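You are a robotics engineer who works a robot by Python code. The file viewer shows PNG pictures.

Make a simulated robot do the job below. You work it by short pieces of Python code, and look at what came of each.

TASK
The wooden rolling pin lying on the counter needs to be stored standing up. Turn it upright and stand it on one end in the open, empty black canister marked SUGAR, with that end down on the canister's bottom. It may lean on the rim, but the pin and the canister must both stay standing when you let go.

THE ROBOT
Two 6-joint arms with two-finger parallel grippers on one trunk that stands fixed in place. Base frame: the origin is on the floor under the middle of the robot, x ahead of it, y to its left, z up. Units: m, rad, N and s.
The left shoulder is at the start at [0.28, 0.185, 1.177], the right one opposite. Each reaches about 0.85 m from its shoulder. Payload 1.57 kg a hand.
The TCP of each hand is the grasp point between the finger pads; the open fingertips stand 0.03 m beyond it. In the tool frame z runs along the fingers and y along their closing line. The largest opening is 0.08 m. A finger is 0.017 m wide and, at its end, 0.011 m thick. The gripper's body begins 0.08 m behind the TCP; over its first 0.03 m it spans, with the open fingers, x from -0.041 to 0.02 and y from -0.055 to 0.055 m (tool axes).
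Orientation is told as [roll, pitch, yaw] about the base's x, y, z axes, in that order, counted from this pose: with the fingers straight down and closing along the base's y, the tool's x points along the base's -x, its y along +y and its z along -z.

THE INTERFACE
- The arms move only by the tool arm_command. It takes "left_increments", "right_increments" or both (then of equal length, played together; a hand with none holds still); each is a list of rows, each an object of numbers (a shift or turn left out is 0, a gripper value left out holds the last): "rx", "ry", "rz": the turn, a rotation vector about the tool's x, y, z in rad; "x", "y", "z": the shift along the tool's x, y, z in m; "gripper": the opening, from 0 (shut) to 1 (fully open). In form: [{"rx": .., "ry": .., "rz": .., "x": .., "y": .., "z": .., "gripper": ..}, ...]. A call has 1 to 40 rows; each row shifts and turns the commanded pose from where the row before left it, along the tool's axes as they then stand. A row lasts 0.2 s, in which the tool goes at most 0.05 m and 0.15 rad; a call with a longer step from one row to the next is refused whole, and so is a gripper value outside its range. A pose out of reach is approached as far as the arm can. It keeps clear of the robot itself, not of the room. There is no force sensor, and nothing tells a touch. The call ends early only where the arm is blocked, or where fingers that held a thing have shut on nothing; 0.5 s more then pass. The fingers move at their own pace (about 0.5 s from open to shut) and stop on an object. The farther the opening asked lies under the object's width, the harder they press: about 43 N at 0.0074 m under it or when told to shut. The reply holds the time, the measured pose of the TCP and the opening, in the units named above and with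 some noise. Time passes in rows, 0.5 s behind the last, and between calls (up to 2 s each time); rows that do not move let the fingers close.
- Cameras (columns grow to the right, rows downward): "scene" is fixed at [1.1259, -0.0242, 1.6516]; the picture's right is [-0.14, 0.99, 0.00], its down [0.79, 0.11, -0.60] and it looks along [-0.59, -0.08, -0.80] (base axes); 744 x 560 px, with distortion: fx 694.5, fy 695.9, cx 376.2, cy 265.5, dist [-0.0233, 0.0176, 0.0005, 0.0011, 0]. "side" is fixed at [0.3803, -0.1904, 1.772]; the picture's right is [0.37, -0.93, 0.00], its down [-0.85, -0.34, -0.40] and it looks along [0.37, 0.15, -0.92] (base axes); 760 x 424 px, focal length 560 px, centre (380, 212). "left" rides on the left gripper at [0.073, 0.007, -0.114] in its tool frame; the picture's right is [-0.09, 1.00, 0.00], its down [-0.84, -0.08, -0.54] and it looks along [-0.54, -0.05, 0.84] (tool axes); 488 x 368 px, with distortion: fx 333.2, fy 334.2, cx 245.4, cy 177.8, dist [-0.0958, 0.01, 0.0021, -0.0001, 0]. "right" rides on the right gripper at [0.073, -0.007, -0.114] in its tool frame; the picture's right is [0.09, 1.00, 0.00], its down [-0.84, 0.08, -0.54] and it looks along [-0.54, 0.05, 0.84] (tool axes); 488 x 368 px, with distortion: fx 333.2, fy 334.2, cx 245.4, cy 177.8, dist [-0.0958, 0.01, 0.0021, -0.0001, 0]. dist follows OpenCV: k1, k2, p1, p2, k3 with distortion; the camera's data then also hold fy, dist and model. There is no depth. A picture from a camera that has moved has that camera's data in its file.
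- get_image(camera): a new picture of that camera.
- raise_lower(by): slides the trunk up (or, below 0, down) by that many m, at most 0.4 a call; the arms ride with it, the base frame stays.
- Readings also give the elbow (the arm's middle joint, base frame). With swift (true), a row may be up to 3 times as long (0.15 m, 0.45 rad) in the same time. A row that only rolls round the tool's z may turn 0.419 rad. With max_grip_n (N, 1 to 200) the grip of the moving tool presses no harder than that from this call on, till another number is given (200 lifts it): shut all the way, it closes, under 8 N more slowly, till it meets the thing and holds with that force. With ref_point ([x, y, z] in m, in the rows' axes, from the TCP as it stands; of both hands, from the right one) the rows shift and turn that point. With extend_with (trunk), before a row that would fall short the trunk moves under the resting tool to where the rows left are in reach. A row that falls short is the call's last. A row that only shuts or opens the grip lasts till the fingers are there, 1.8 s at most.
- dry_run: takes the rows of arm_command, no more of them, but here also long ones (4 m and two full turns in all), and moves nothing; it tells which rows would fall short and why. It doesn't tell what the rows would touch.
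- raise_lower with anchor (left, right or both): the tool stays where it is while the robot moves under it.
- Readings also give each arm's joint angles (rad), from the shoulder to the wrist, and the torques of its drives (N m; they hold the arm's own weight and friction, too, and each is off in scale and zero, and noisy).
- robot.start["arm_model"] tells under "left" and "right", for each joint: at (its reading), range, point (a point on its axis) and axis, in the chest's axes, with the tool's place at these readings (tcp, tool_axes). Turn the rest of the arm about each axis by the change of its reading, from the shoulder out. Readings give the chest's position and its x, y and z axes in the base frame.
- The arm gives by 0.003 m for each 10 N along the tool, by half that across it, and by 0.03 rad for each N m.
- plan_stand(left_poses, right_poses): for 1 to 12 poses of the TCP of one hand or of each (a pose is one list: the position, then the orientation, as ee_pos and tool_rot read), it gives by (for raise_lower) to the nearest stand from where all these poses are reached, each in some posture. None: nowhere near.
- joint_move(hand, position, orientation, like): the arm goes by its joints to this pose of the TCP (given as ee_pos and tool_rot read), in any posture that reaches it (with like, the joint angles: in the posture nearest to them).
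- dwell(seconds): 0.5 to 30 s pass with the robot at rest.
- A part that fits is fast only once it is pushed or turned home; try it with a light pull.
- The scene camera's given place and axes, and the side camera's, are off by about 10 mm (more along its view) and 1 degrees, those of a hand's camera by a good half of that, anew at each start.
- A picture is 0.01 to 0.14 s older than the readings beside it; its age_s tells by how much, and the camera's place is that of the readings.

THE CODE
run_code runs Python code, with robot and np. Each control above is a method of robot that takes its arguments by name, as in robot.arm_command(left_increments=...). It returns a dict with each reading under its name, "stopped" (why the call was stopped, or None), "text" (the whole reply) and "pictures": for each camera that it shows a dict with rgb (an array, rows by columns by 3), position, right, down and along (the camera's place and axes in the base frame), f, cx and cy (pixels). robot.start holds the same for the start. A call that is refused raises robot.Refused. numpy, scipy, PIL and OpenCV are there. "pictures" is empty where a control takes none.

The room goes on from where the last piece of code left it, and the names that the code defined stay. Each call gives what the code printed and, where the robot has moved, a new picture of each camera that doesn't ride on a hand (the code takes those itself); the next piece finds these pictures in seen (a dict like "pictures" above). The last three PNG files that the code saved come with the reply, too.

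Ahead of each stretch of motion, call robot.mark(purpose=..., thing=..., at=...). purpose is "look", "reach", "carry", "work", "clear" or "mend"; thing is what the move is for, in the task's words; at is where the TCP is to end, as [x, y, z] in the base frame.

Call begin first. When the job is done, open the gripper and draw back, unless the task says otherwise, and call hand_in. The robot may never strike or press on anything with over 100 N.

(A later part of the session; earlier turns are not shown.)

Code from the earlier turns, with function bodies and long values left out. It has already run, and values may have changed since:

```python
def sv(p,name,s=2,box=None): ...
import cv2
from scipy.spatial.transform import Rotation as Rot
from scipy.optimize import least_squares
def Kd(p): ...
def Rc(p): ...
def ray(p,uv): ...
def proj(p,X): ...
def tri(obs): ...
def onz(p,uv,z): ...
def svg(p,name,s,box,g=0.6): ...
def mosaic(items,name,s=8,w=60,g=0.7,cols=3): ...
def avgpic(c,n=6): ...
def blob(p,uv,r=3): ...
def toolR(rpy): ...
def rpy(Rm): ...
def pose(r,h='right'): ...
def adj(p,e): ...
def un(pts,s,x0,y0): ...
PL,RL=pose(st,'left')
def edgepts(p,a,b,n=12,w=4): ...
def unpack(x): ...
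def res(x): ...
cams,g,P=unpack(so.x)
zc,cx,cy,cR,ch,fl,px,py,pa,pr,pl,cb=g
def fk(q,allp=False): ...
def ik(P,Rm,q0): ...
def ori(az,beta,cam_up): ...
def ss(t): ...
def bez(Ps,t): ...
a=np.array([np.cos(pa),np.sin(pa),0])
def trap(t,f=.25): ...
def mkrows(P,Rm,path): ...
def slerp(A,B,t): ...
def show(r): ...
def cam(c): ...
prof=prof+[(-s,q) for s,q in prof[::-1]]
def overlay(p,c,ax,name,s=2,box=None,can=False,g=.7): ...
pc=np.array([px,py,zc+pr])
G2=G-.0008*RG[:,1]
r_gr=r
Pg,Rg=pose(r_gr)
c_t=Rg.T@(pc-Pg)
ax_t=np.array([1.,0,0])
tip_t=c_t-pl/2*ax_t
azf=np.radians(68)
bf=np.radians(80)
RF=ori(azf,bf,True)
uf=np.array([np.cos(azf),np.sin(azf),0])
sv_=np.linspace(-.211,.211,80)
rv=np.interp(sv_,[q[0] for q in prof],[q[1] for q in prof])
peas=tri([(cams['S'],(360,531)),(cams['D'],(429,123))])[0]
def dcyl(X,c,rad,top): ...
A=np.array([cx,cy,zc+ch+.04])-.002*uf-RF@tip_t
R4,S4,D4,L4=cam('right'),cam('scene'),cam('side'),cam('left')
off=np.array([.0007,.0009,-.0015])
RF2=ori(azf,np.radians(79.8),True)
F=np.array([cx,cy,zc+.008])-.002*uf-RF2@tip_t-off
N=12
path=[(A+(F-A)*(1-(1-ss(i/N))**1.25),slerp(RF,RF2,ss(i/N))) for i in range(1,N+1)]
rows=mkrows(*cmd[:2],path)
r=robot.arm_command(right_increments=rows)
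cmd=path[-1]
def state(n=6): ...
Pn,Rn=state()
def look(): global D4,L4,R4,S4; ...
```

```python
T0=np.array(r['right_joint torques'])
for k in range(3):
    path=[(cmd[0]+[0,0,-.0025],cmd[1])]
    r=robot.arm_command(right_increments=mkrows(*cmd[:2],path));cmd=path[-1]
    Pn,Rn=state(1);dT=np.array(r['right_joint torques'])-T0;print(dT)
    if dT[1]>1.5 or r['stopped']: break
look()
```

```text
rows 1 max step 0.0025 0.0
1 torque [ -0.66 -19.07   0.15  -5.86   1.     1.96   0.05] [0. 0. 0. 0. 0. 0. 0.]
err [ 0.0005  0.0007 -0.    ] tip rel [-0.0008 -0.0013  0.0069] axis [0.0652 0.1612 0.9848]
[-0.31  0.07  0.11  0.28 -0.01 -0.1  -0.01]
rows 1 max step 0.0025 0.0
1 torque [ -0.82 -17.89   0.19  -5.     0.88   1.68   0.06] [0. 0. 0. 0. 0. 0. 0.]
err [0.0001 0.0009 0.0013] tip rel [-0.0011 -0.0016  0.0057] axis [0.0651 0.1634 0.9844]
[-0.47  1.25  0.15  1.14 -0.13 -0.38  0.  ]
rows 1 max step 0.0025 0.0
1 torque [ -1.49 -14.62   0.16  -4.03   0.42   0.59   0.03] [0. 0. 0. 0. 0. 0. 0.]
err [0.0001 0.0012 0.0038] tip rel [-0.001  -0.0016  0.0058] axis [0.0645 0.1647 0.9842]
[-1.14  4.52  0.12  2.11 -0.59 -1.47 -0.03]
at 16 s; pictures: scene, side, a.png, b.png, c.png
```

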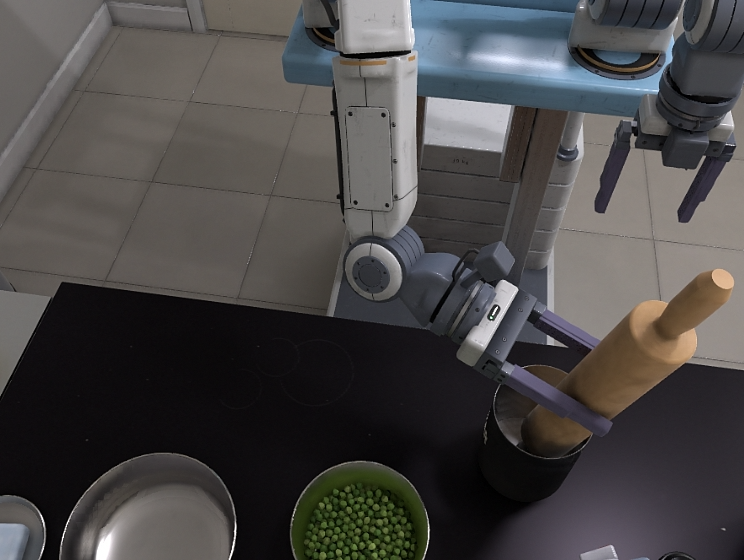

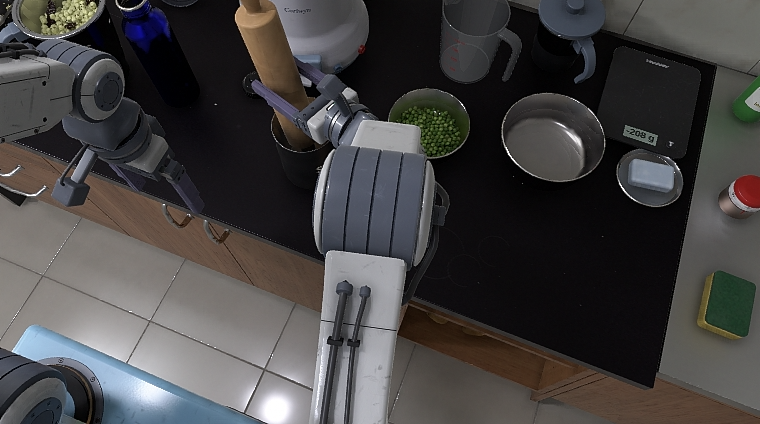

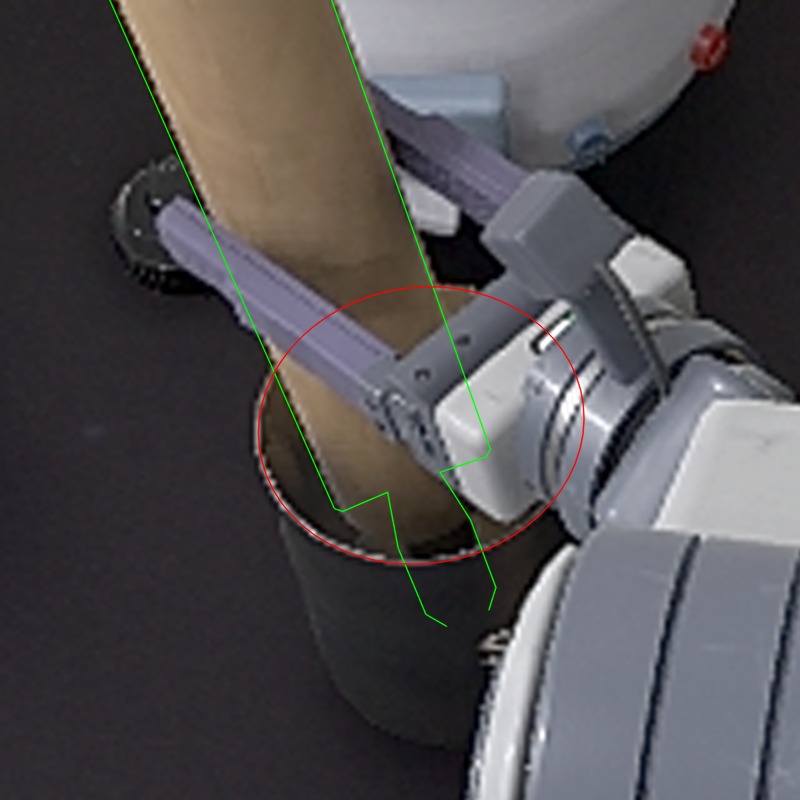

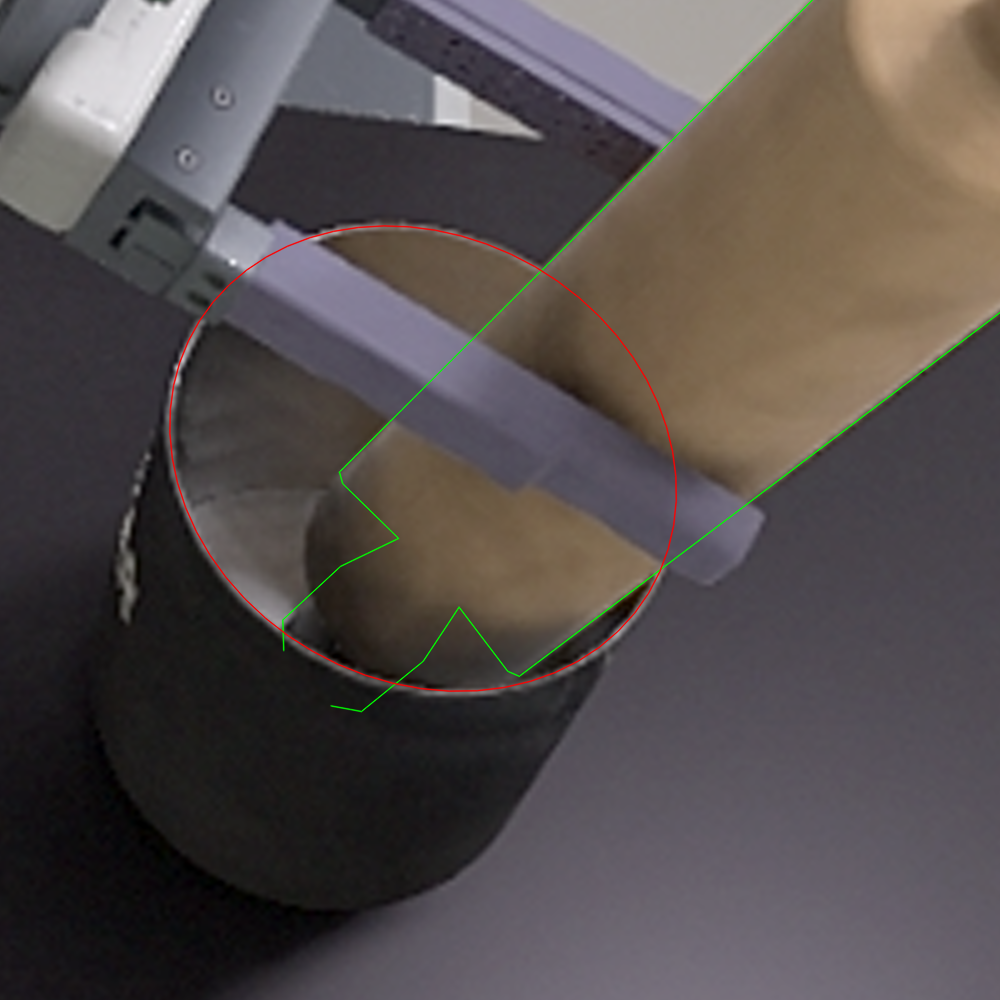

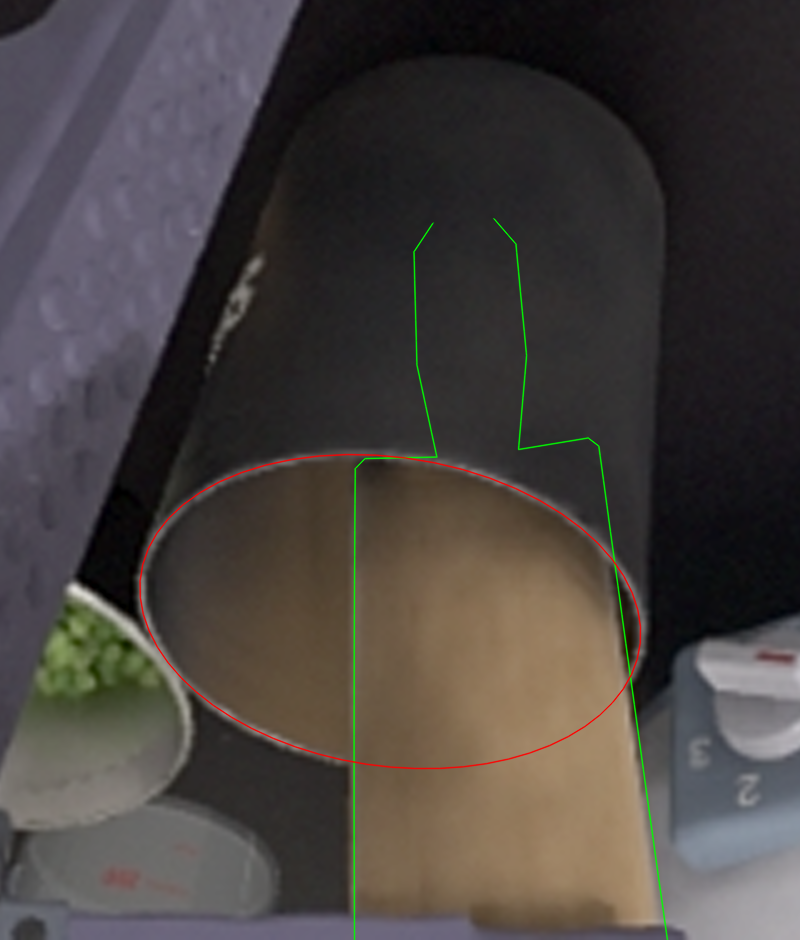

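```python
def silpts(p,c,ax,svals,w=6):
    ww=p['position']-c;ww=ww-(ww@ax)*ax;dd=np.linalg.norm(ww);ww/=dd;n=np.cross(ax,ww)
    rgb=p['rgb'].astype(np.float32);out=[]
    for sg in(-1,1):
        for s_ in svals:
            X=c+s_*ax+pr*(pr/dd*ww+sg*np.sqrt(1-(pr/dd)**2)*n)
            u,u2,uc=proj(p,[X,X+.005*ax,c+s_*ax])
            if not(8<u[0]<rgb.shape[1]-8 and 8<u[1]<rgb.shape[0]-8): continue
            t=(u2-u)/np.linalg.norm(u2-u);nr=np.array([-t[1],t[0]]);nr*=np.sign(nr@(u-uc))
            k=np.arange(-w,w+.01,.1);v=0
            for j in(-1,0,1):
                P=(u+j*t+k[:,None]*nr).astype(np.float32);v=v+cv2.remap(rgb,P[:,0][None],P[:,1][None],cv2.INTER_CUBIC)[0]/3
            gq=np.linalg.norm(v[10:]-v[:-10],axis=1);i=gq.argmax()
            ins=v[:10].mean(0)
            if gq[i]>12 and ins[0]-ins[2]>15: out.append(u+k[i+5]*nr)
    return out
def fitpin(ps,c,ax,w=4):
    ob=[(p,uv) for p in ps for uv in silpts(p,c,ax,np.linspace(-.11,.11,30),w)]
    rs=[ray(p,uv) for p,uv in ob];zr=zc+ch
    def f(x):
        c_=np.array([x[0],x[1],zr]);a_=np.array([x[2],x[3],1.])
        return [(abs(np.cross(v,a_)@(c_-o))/np.linalg.norm(np.cross(v,a_))-x[4])/.0005 for o,v in rs]
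    c0=c+ax*(zr-c[2])/ax[2];s=least_squares(f,[c0[0],c0[1],ax[0]/ax[2],ax[1]/ax[2],pr],loss='cauchy',x_scale=.001);x=s.x
    a_=np.array([x[2],x[3],1.]);a_/=np.linalg.norm(a_);o=x[:2]-[cx,cy];tip=np.r_[x[:2],zr]-a_*(ch-.005)/a_[2]
    print(len(ob),'med res',np.median(abs(s.fun)).round(2),'r',x[4].round(4),'tilt',np.degrees(np.arccos(a_[2])).round(2),'az',np.degrees(np.arctan2(a_[1],a_[0])).round(1),'rim offset',o,'gap to rim centreline',(cR-np.linalg.norm(o)-x[4]/a_[2]).round(4),'tip',tip-[cx,cy,zc])
    return tip+pl/2*a_,a_
c1,a1=fitpin([S4,D4,L4],Pn+Rn@c_t,Rn@ax_t)
_=fitpin([cam('scene'),cam('side'),cam('left')],c1,a1)
```

```text
114 med res 0.26 r 0.0281 tilt 10.12 az 68.5 rim offset [0.0086 0.0188] gap to rim centreline 0.0031 tip [ 0.0001 -0.0027  0.005 ]
113 med res 0.25 r 0.0281 tilt 10.12 az 68.3 rim offset [0.0085 0.0189] gap to rim centreline 0.0031 tip [-0.0001 -0.0026  0.005 ]
at 16 s; pictures: none, as the robot has not moved
```

```python
piv=cmd[0]+cmd[1]@(tip_t+[0,0,.008])
w=np.cross([0,0,1.],uf)
path=[]
for f_ in (.5,1):
    Q=Rot.from_rotvec(w*.017*f_).as_matrix();path.append((piv+Q@(cmd[0]-piv)+[0,0,.0005*f_],Q@cmd[1]))
r=robot.arm_command(right_increments=mkrows(*cmd[:2],path));cmd=path[-1]
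Pn,Rn=state(1);look()
c1,a1=fitpin([S4,D4,L4],Pn+Rn@c_t,Rn@ax_t,5)
```

```text
rows 2 max step 0.0019 0.009
1 torque [ -1.8  -13.88   0.2   -2.94   0.09   0.03   0.13] [0. 0. 0. 0. 0. 0. 0.]
err [-0.      0.0003  0.0033] tip rel [-0.0008 -0.0022  0.0059] axis [0.0693 0.1786 0.9815]
116 med res 0.2 r 0.0281 tilt 10.98 az 68.6 rim offset [0.0092 0.021 ] gap to rim centreline 0.0009 tip [ 0.     -0.0024  0.005 ]
at 17 s; pictures: scene, side, a.png, b.png, c.png
```

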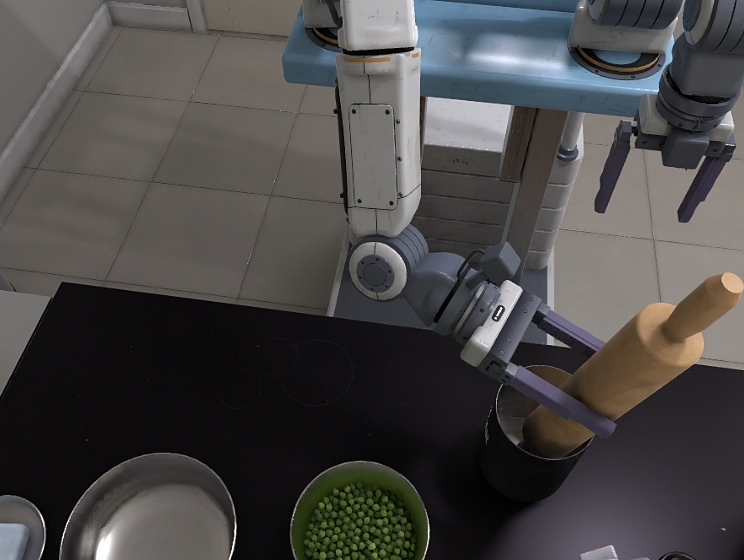

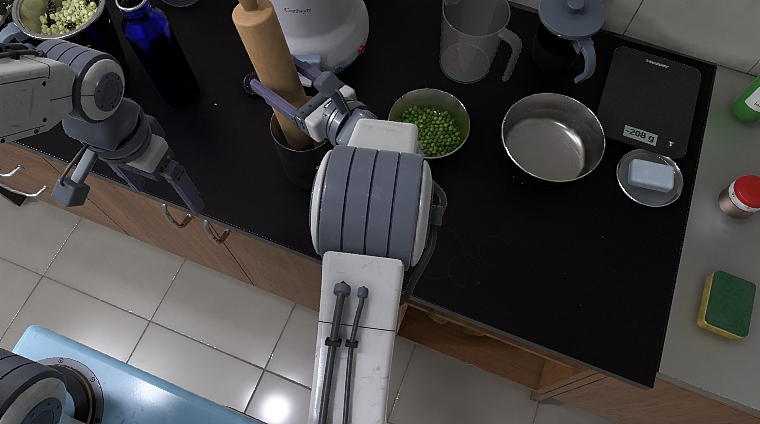

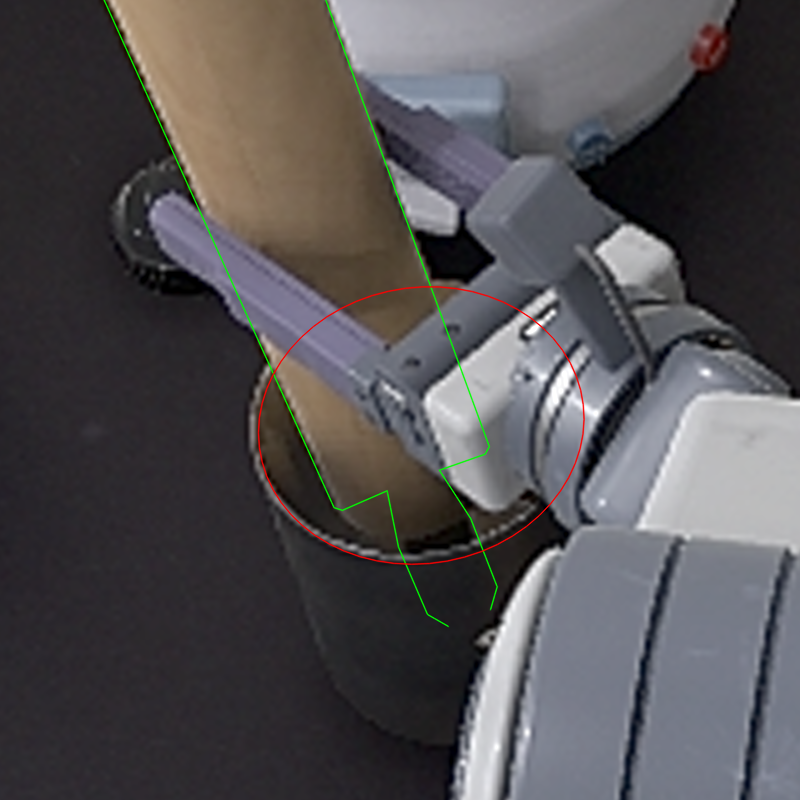

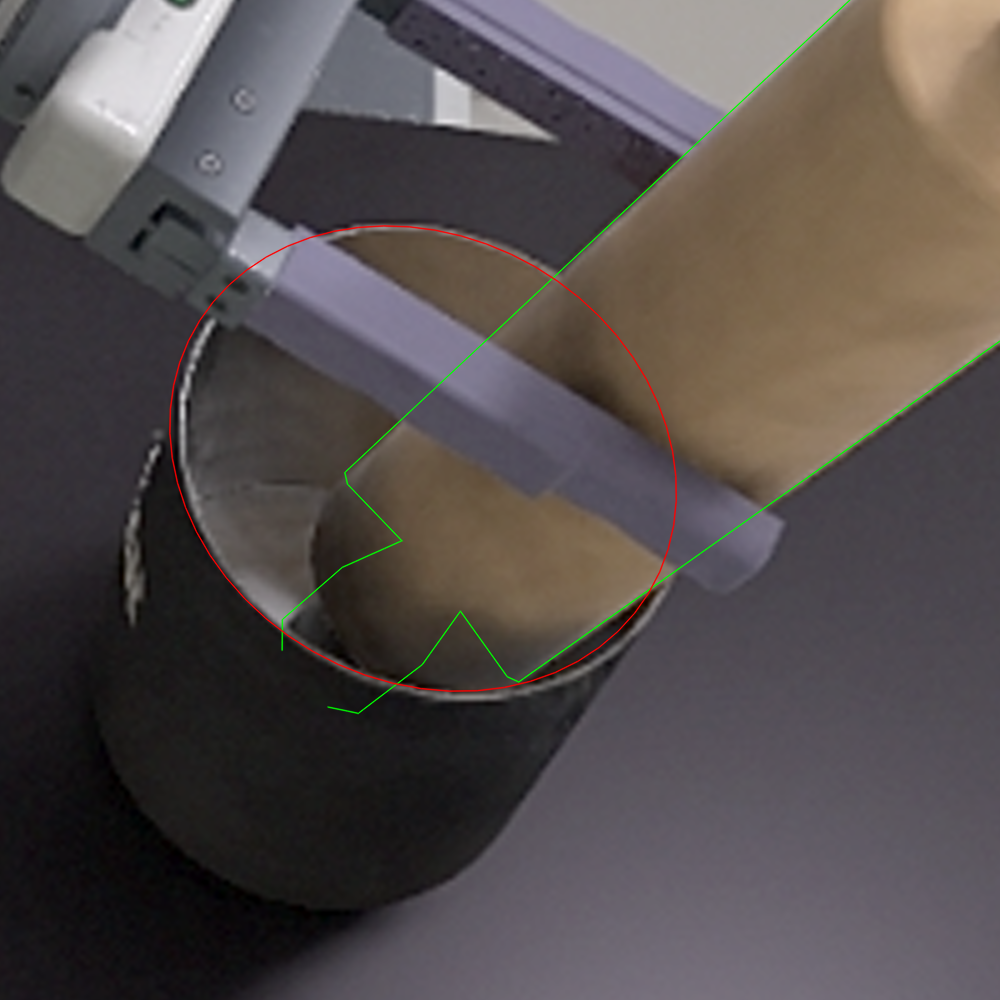

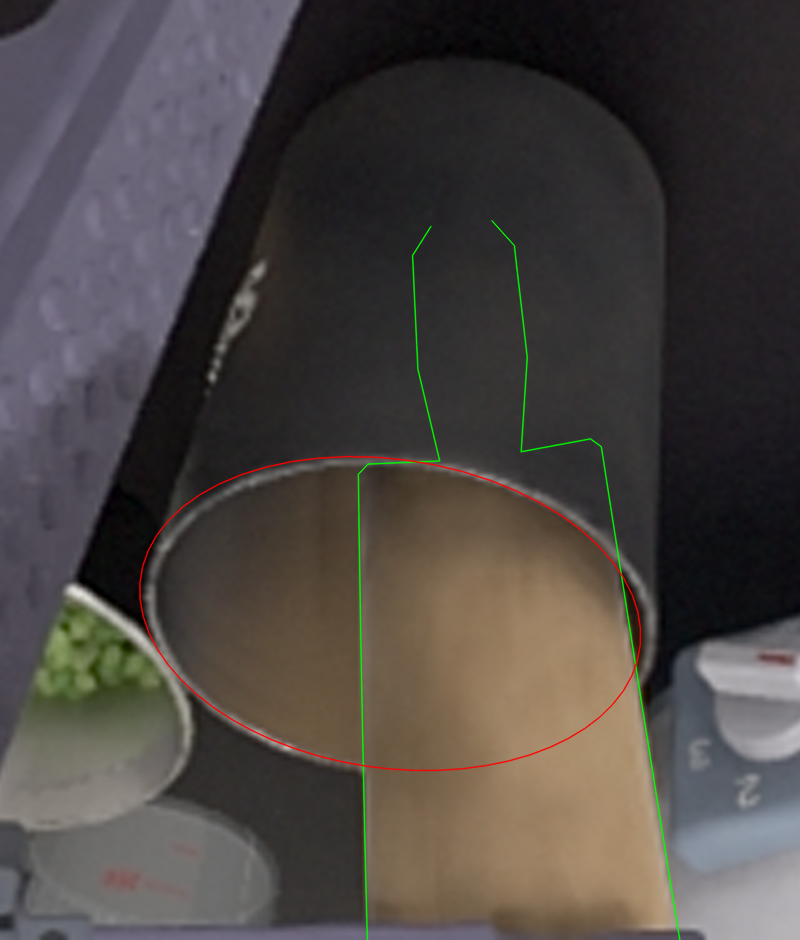

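```python
piv=cmd[0]+cmd[1]@(tip_t+[0,0,.008])
path=[]
for f_ in (.5,1):
    Q=Rot.from_rotvec(-w*.0165*f_).as_matrix();path.append((piv+Q@(cmd[0]-piv),Q@cmd[1]))
robot.mark(purpose='mend',thing='wooden rolling pin',at=path[-1][0].tolist())
r=robot.arm_command(right_increments=mkrows(*cmd[:2],path));cmd=path[-1]
Pn,Rn=state(1);look()
c1,a1=fitpin([S4,D4,L4],Pn+Rn@c_t,Rn@ax_t,5)
```

```text
rows 2 max step 0.0018 0.008
1 torque [ -0.64 -14.48   0.07  -3.54   0.37   0.08   0.02] [0. 0. 0. 0. 0. 0. 0.]
err [0.001  0.0006 0.0035] tip rel [-0.0005 -0.0019  0.006 ] axis [0.0665 0.1639 0.9842]
115 med res 0.2 r 0.0281 tilt 10.15 az 68.0 rim offset [0.0086 0.0189] gap to rim centreline 0.0031 tip [-0.0001 -0.0026  0.005 ]
at 18 s; pictures: scene, side, a.png, b.png, c.png
```

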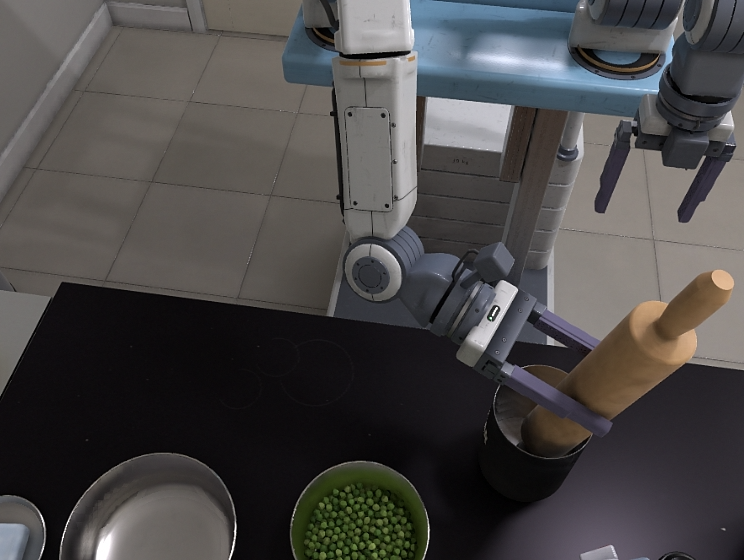

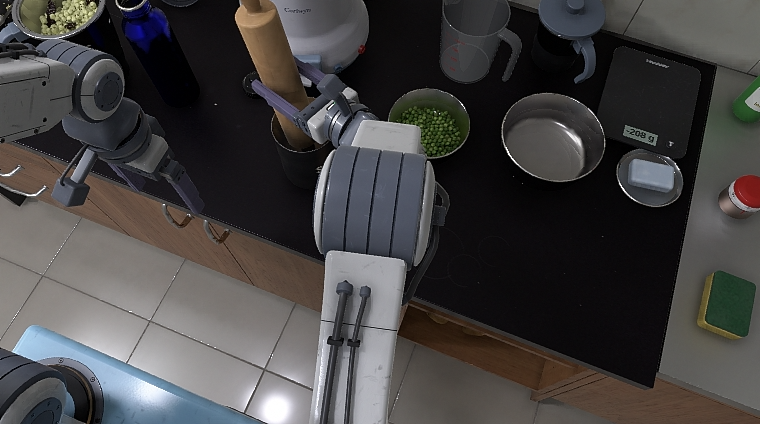

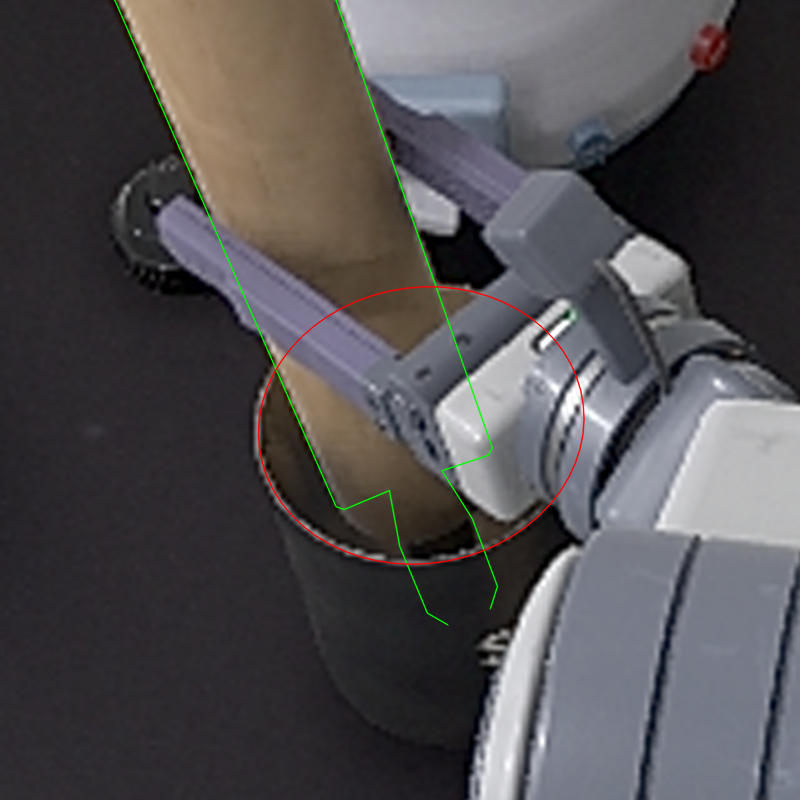

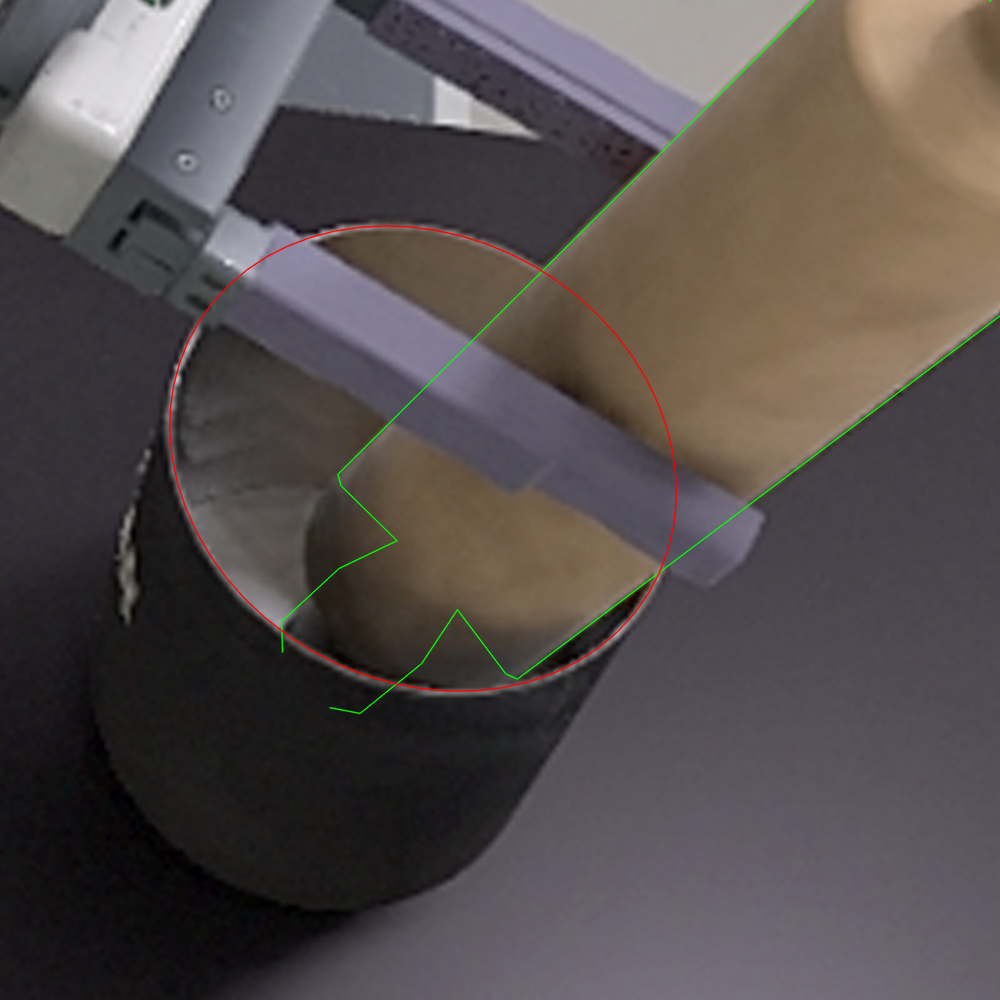

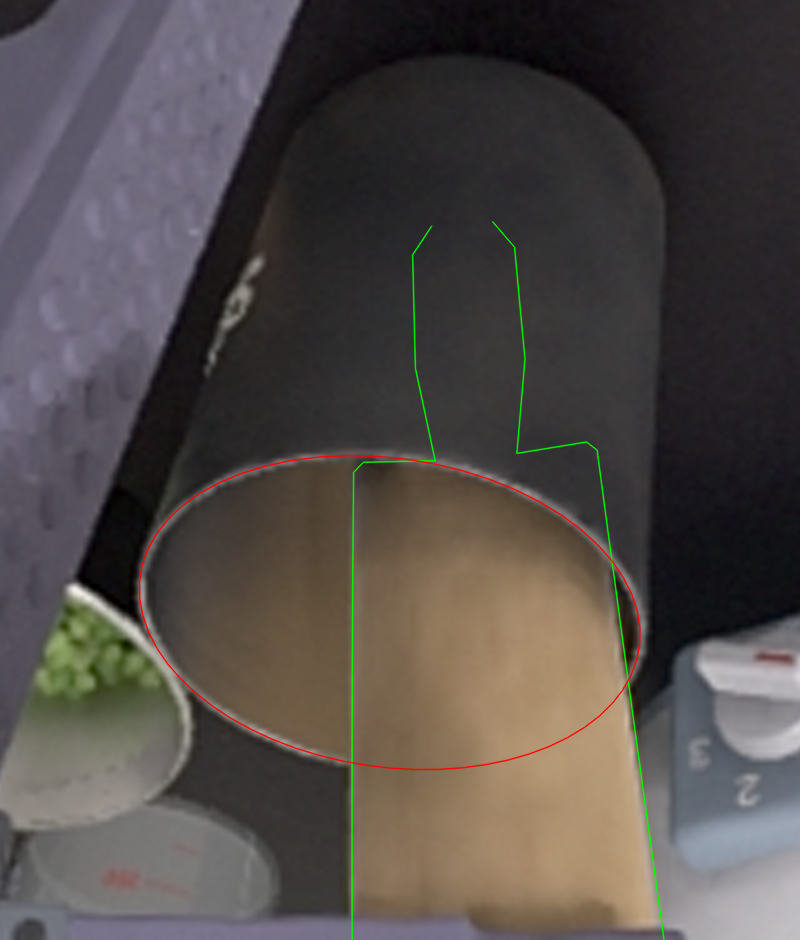

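```python
END=cmd[0]-.14*cmd[1][:,2]+[0,0,.03]
robot.mark(purpose='clear',thing='wooden rolling pin',at=END.tolist())
r=robot.arm_command(right_increments=[{'gripper':v} for v in (.67,.72,.78,.88,1.0)]);show(r)
Pn,Rn=state(1);look()
c1,a1=fitpin([S4,D4,L4],c1,a1,6)
```

```text
None {'clock': 19.5, 'right_ee_pos': [0.8051, 0.1306, 1.0792], 'right_tool_rot': [-0.014, 1.394, -1.964], 'right_opening': 0.0801, 'right_joint angles': [-0.243, 0.902, 0.0, 1.714, 2.042, 1.115, 0.473], 'right_joint torques': [-0.2, -16.39, 0.06, -4.38, 0.55, 0.94, 0.02], 'right_elbow': [0.5511, -0.1173, 1.354], "right joints allow a turn about the tool's z of": [2.443, -3.491], 'chest position': [0.2805, -0.0007, 1.1775]}
1 torque [ -0.2  -16.39   0.06  -4.38   0.55   0.94   0.02] [0. 0. 0. 0. 0. 0. 0.]
err [ 0.0003  0.0002 -0.    ] tip rel [-0.0014 -0.002   0.0024] axis [0.0674 0.1625 0.9844]
113 med res 0.16 r 0.0281 tilt 10.2 az 67.6 rim offset [0.0089 0.0188] gap to rim centreline 0.003 tip [ 0.     -0.0028  0.005 ]
at 20 s; pictures: scene, side, a.png, b.png, c.png
```

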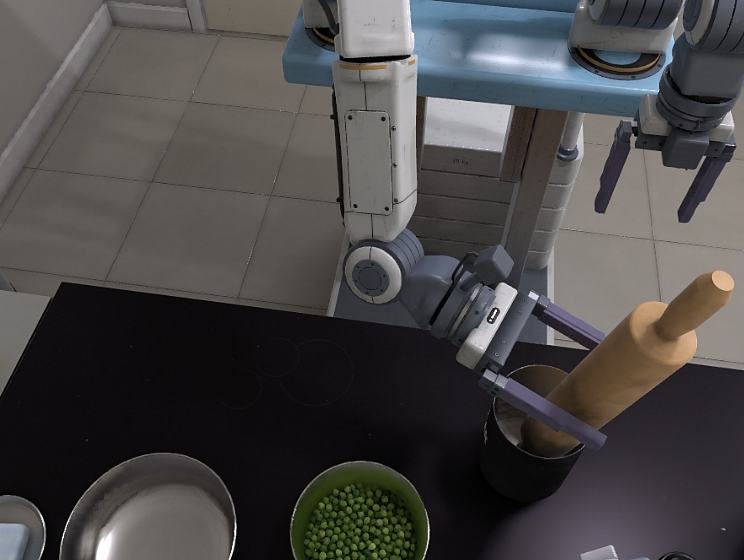

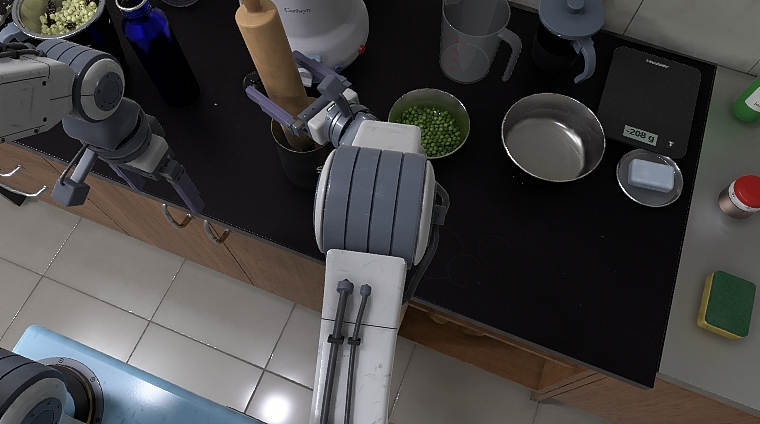

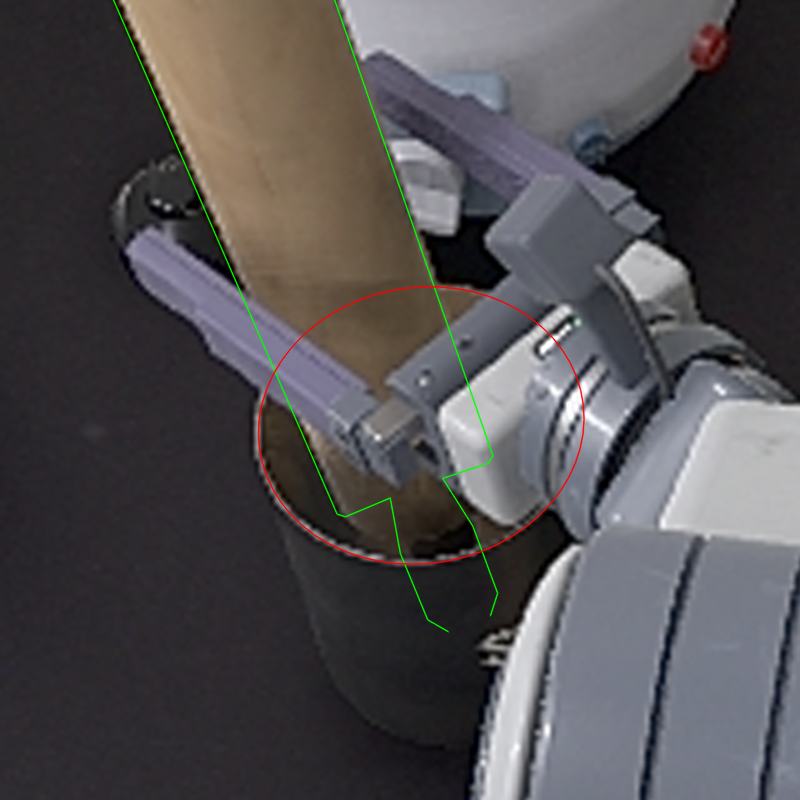

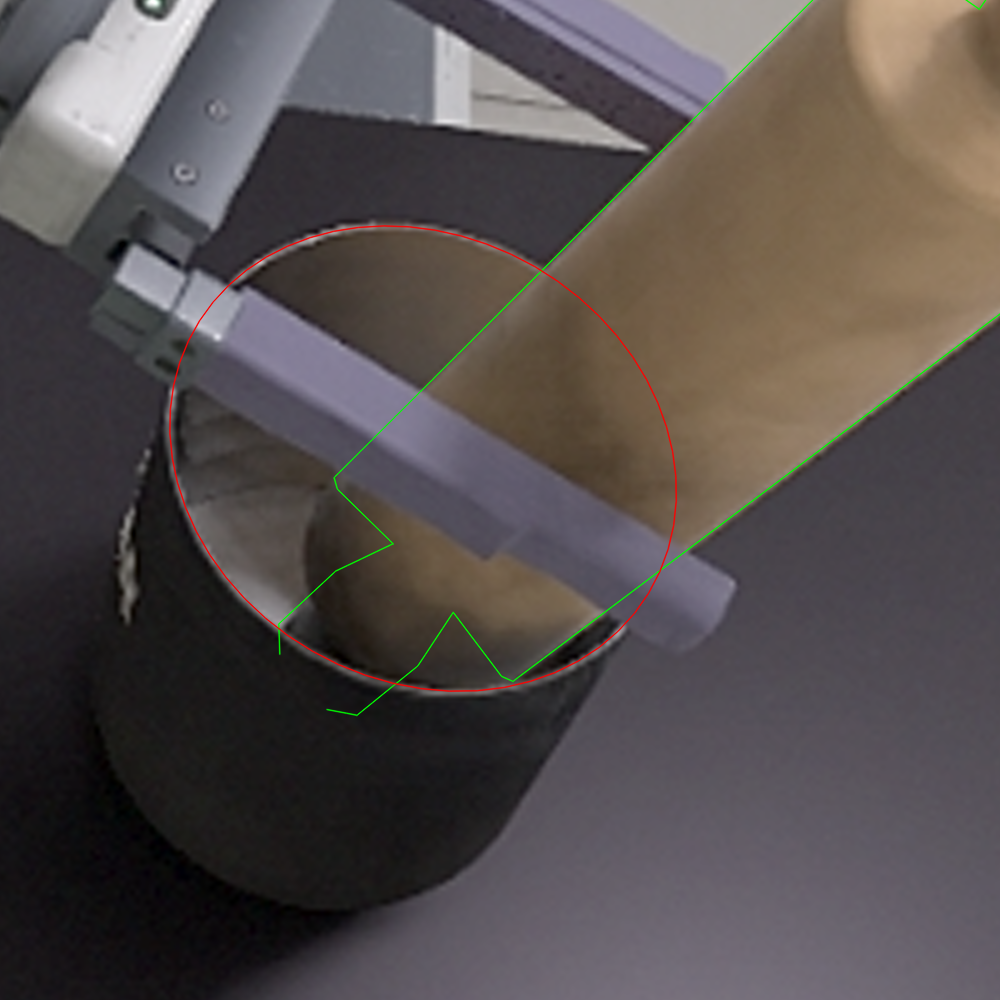

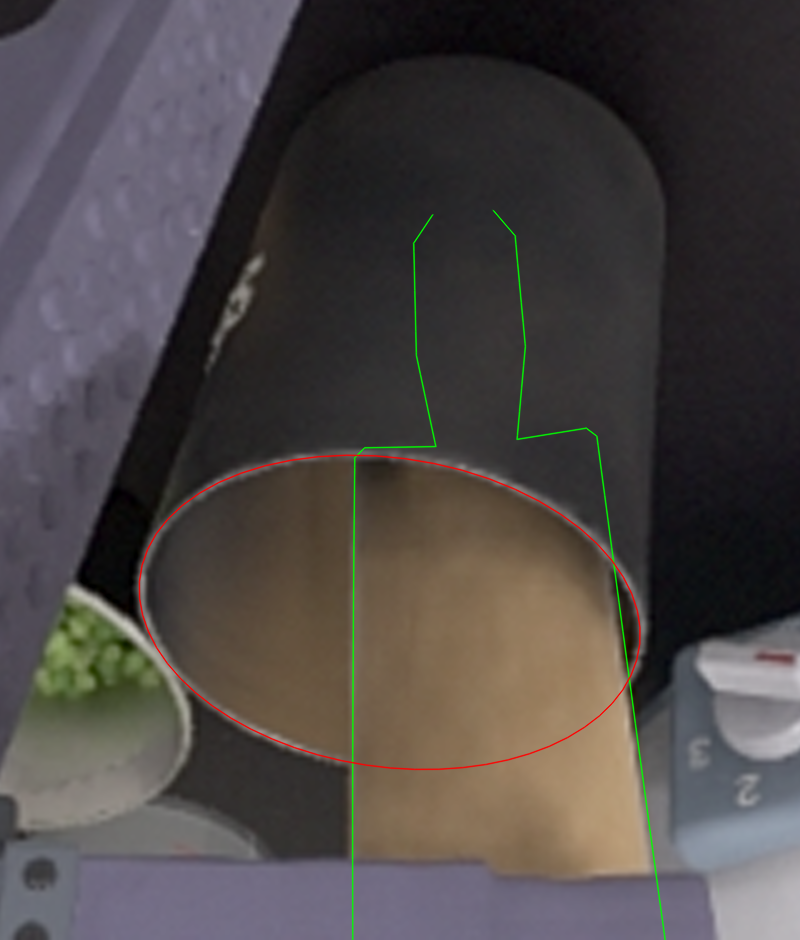

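```python
END=cmd[0]-.18*cmd[1][:,2]+[0,0,.02]
robot.mark(purpose='clear',thing='wooden rolling pin',at=END.tolist())
path=[(cmd[0]+(END-cmd[0])*ss(i/9),cmd[1]) for i in range(1,10)]
rows=mkrows(*cmd[:2],path);t=robot.dry_run(right_increments=rows)['text'];print(t)
assert 'every row is in reach' in t
r=robot.arm_command(right_increments=rows);show(r);cmd=path[-1]
c1,a1=fitpin([cam('scene'),cam('side'),cam('left')],c1,a1,6)
robot.dwell(seconds=2)
c1,a1=fitpin([cam('scene'),cam('side'),cam('left')],c1,a1,6)
svg(cam('right'),'a.png',2,None,.8)
```

```text
rows 9 max step 0.0306 0.0
every row is in reach
None {'clock': 21.8, 'right_ee_pos': [0.7366, -0.0346, 1.1318], 'right_tool_rot': [-0.008, 1.394, -1.96], 'right_opening': 0.0801, 'right_joint angles': [0.145, 0.637, 0.0, 2.072, 1.712, 1.311, 0.436], 'right_joint torques': [0.1, -13.79, 0.27, -3.22, 0.45, 1.06, 0.11], 'right_elbow': [0.5042, -0.2177, 1.4214], "right joints allow a turn about the tool's z of": [2.443, -3.316], 'chest position': [0.2805, -0.0007, 1.1775]}
142 med res 0.17 r 0.0282 tilt 10.19 az 67.7 rim offset [0.009  0.0188] gap to rim centreline 0.0029 tip [ 0.0002 -0.0027  0.005 ]
142 med res 0.19 r 0.0282 tilt 10.2 az 67.8 rim offset [0.009  0.0188] gap to rim centreline 0.003 tip [ 0.0002 -0.0028  0.005 ]
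at 24 s; pictures: scene, side, a.png
```

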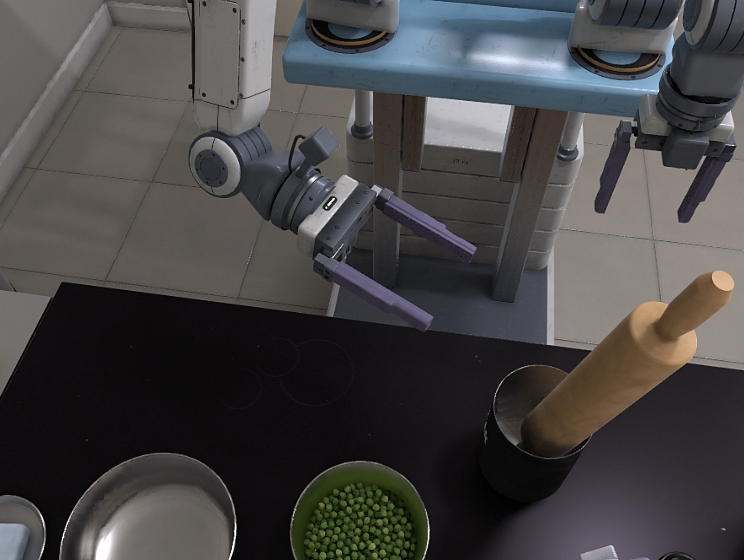

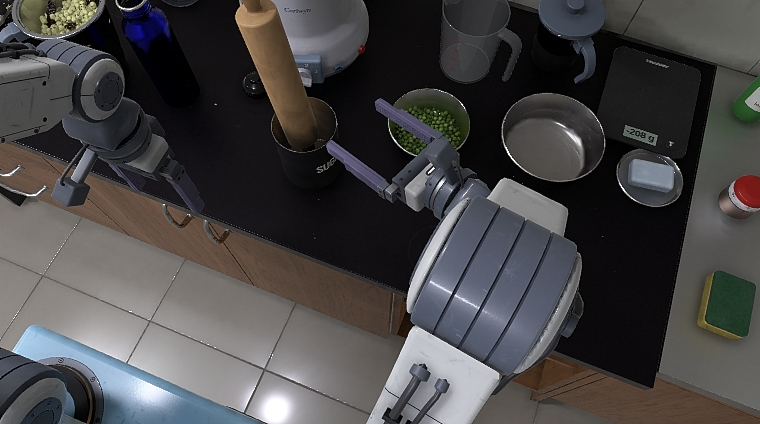

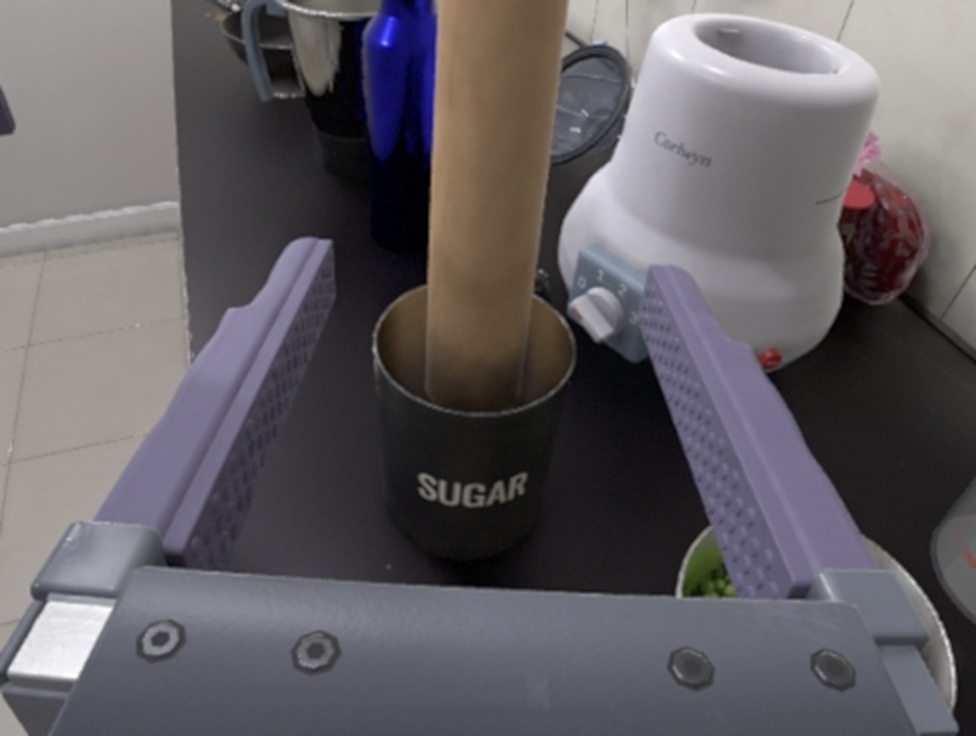

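Request:
hand_in()

```text
Handed in.
```

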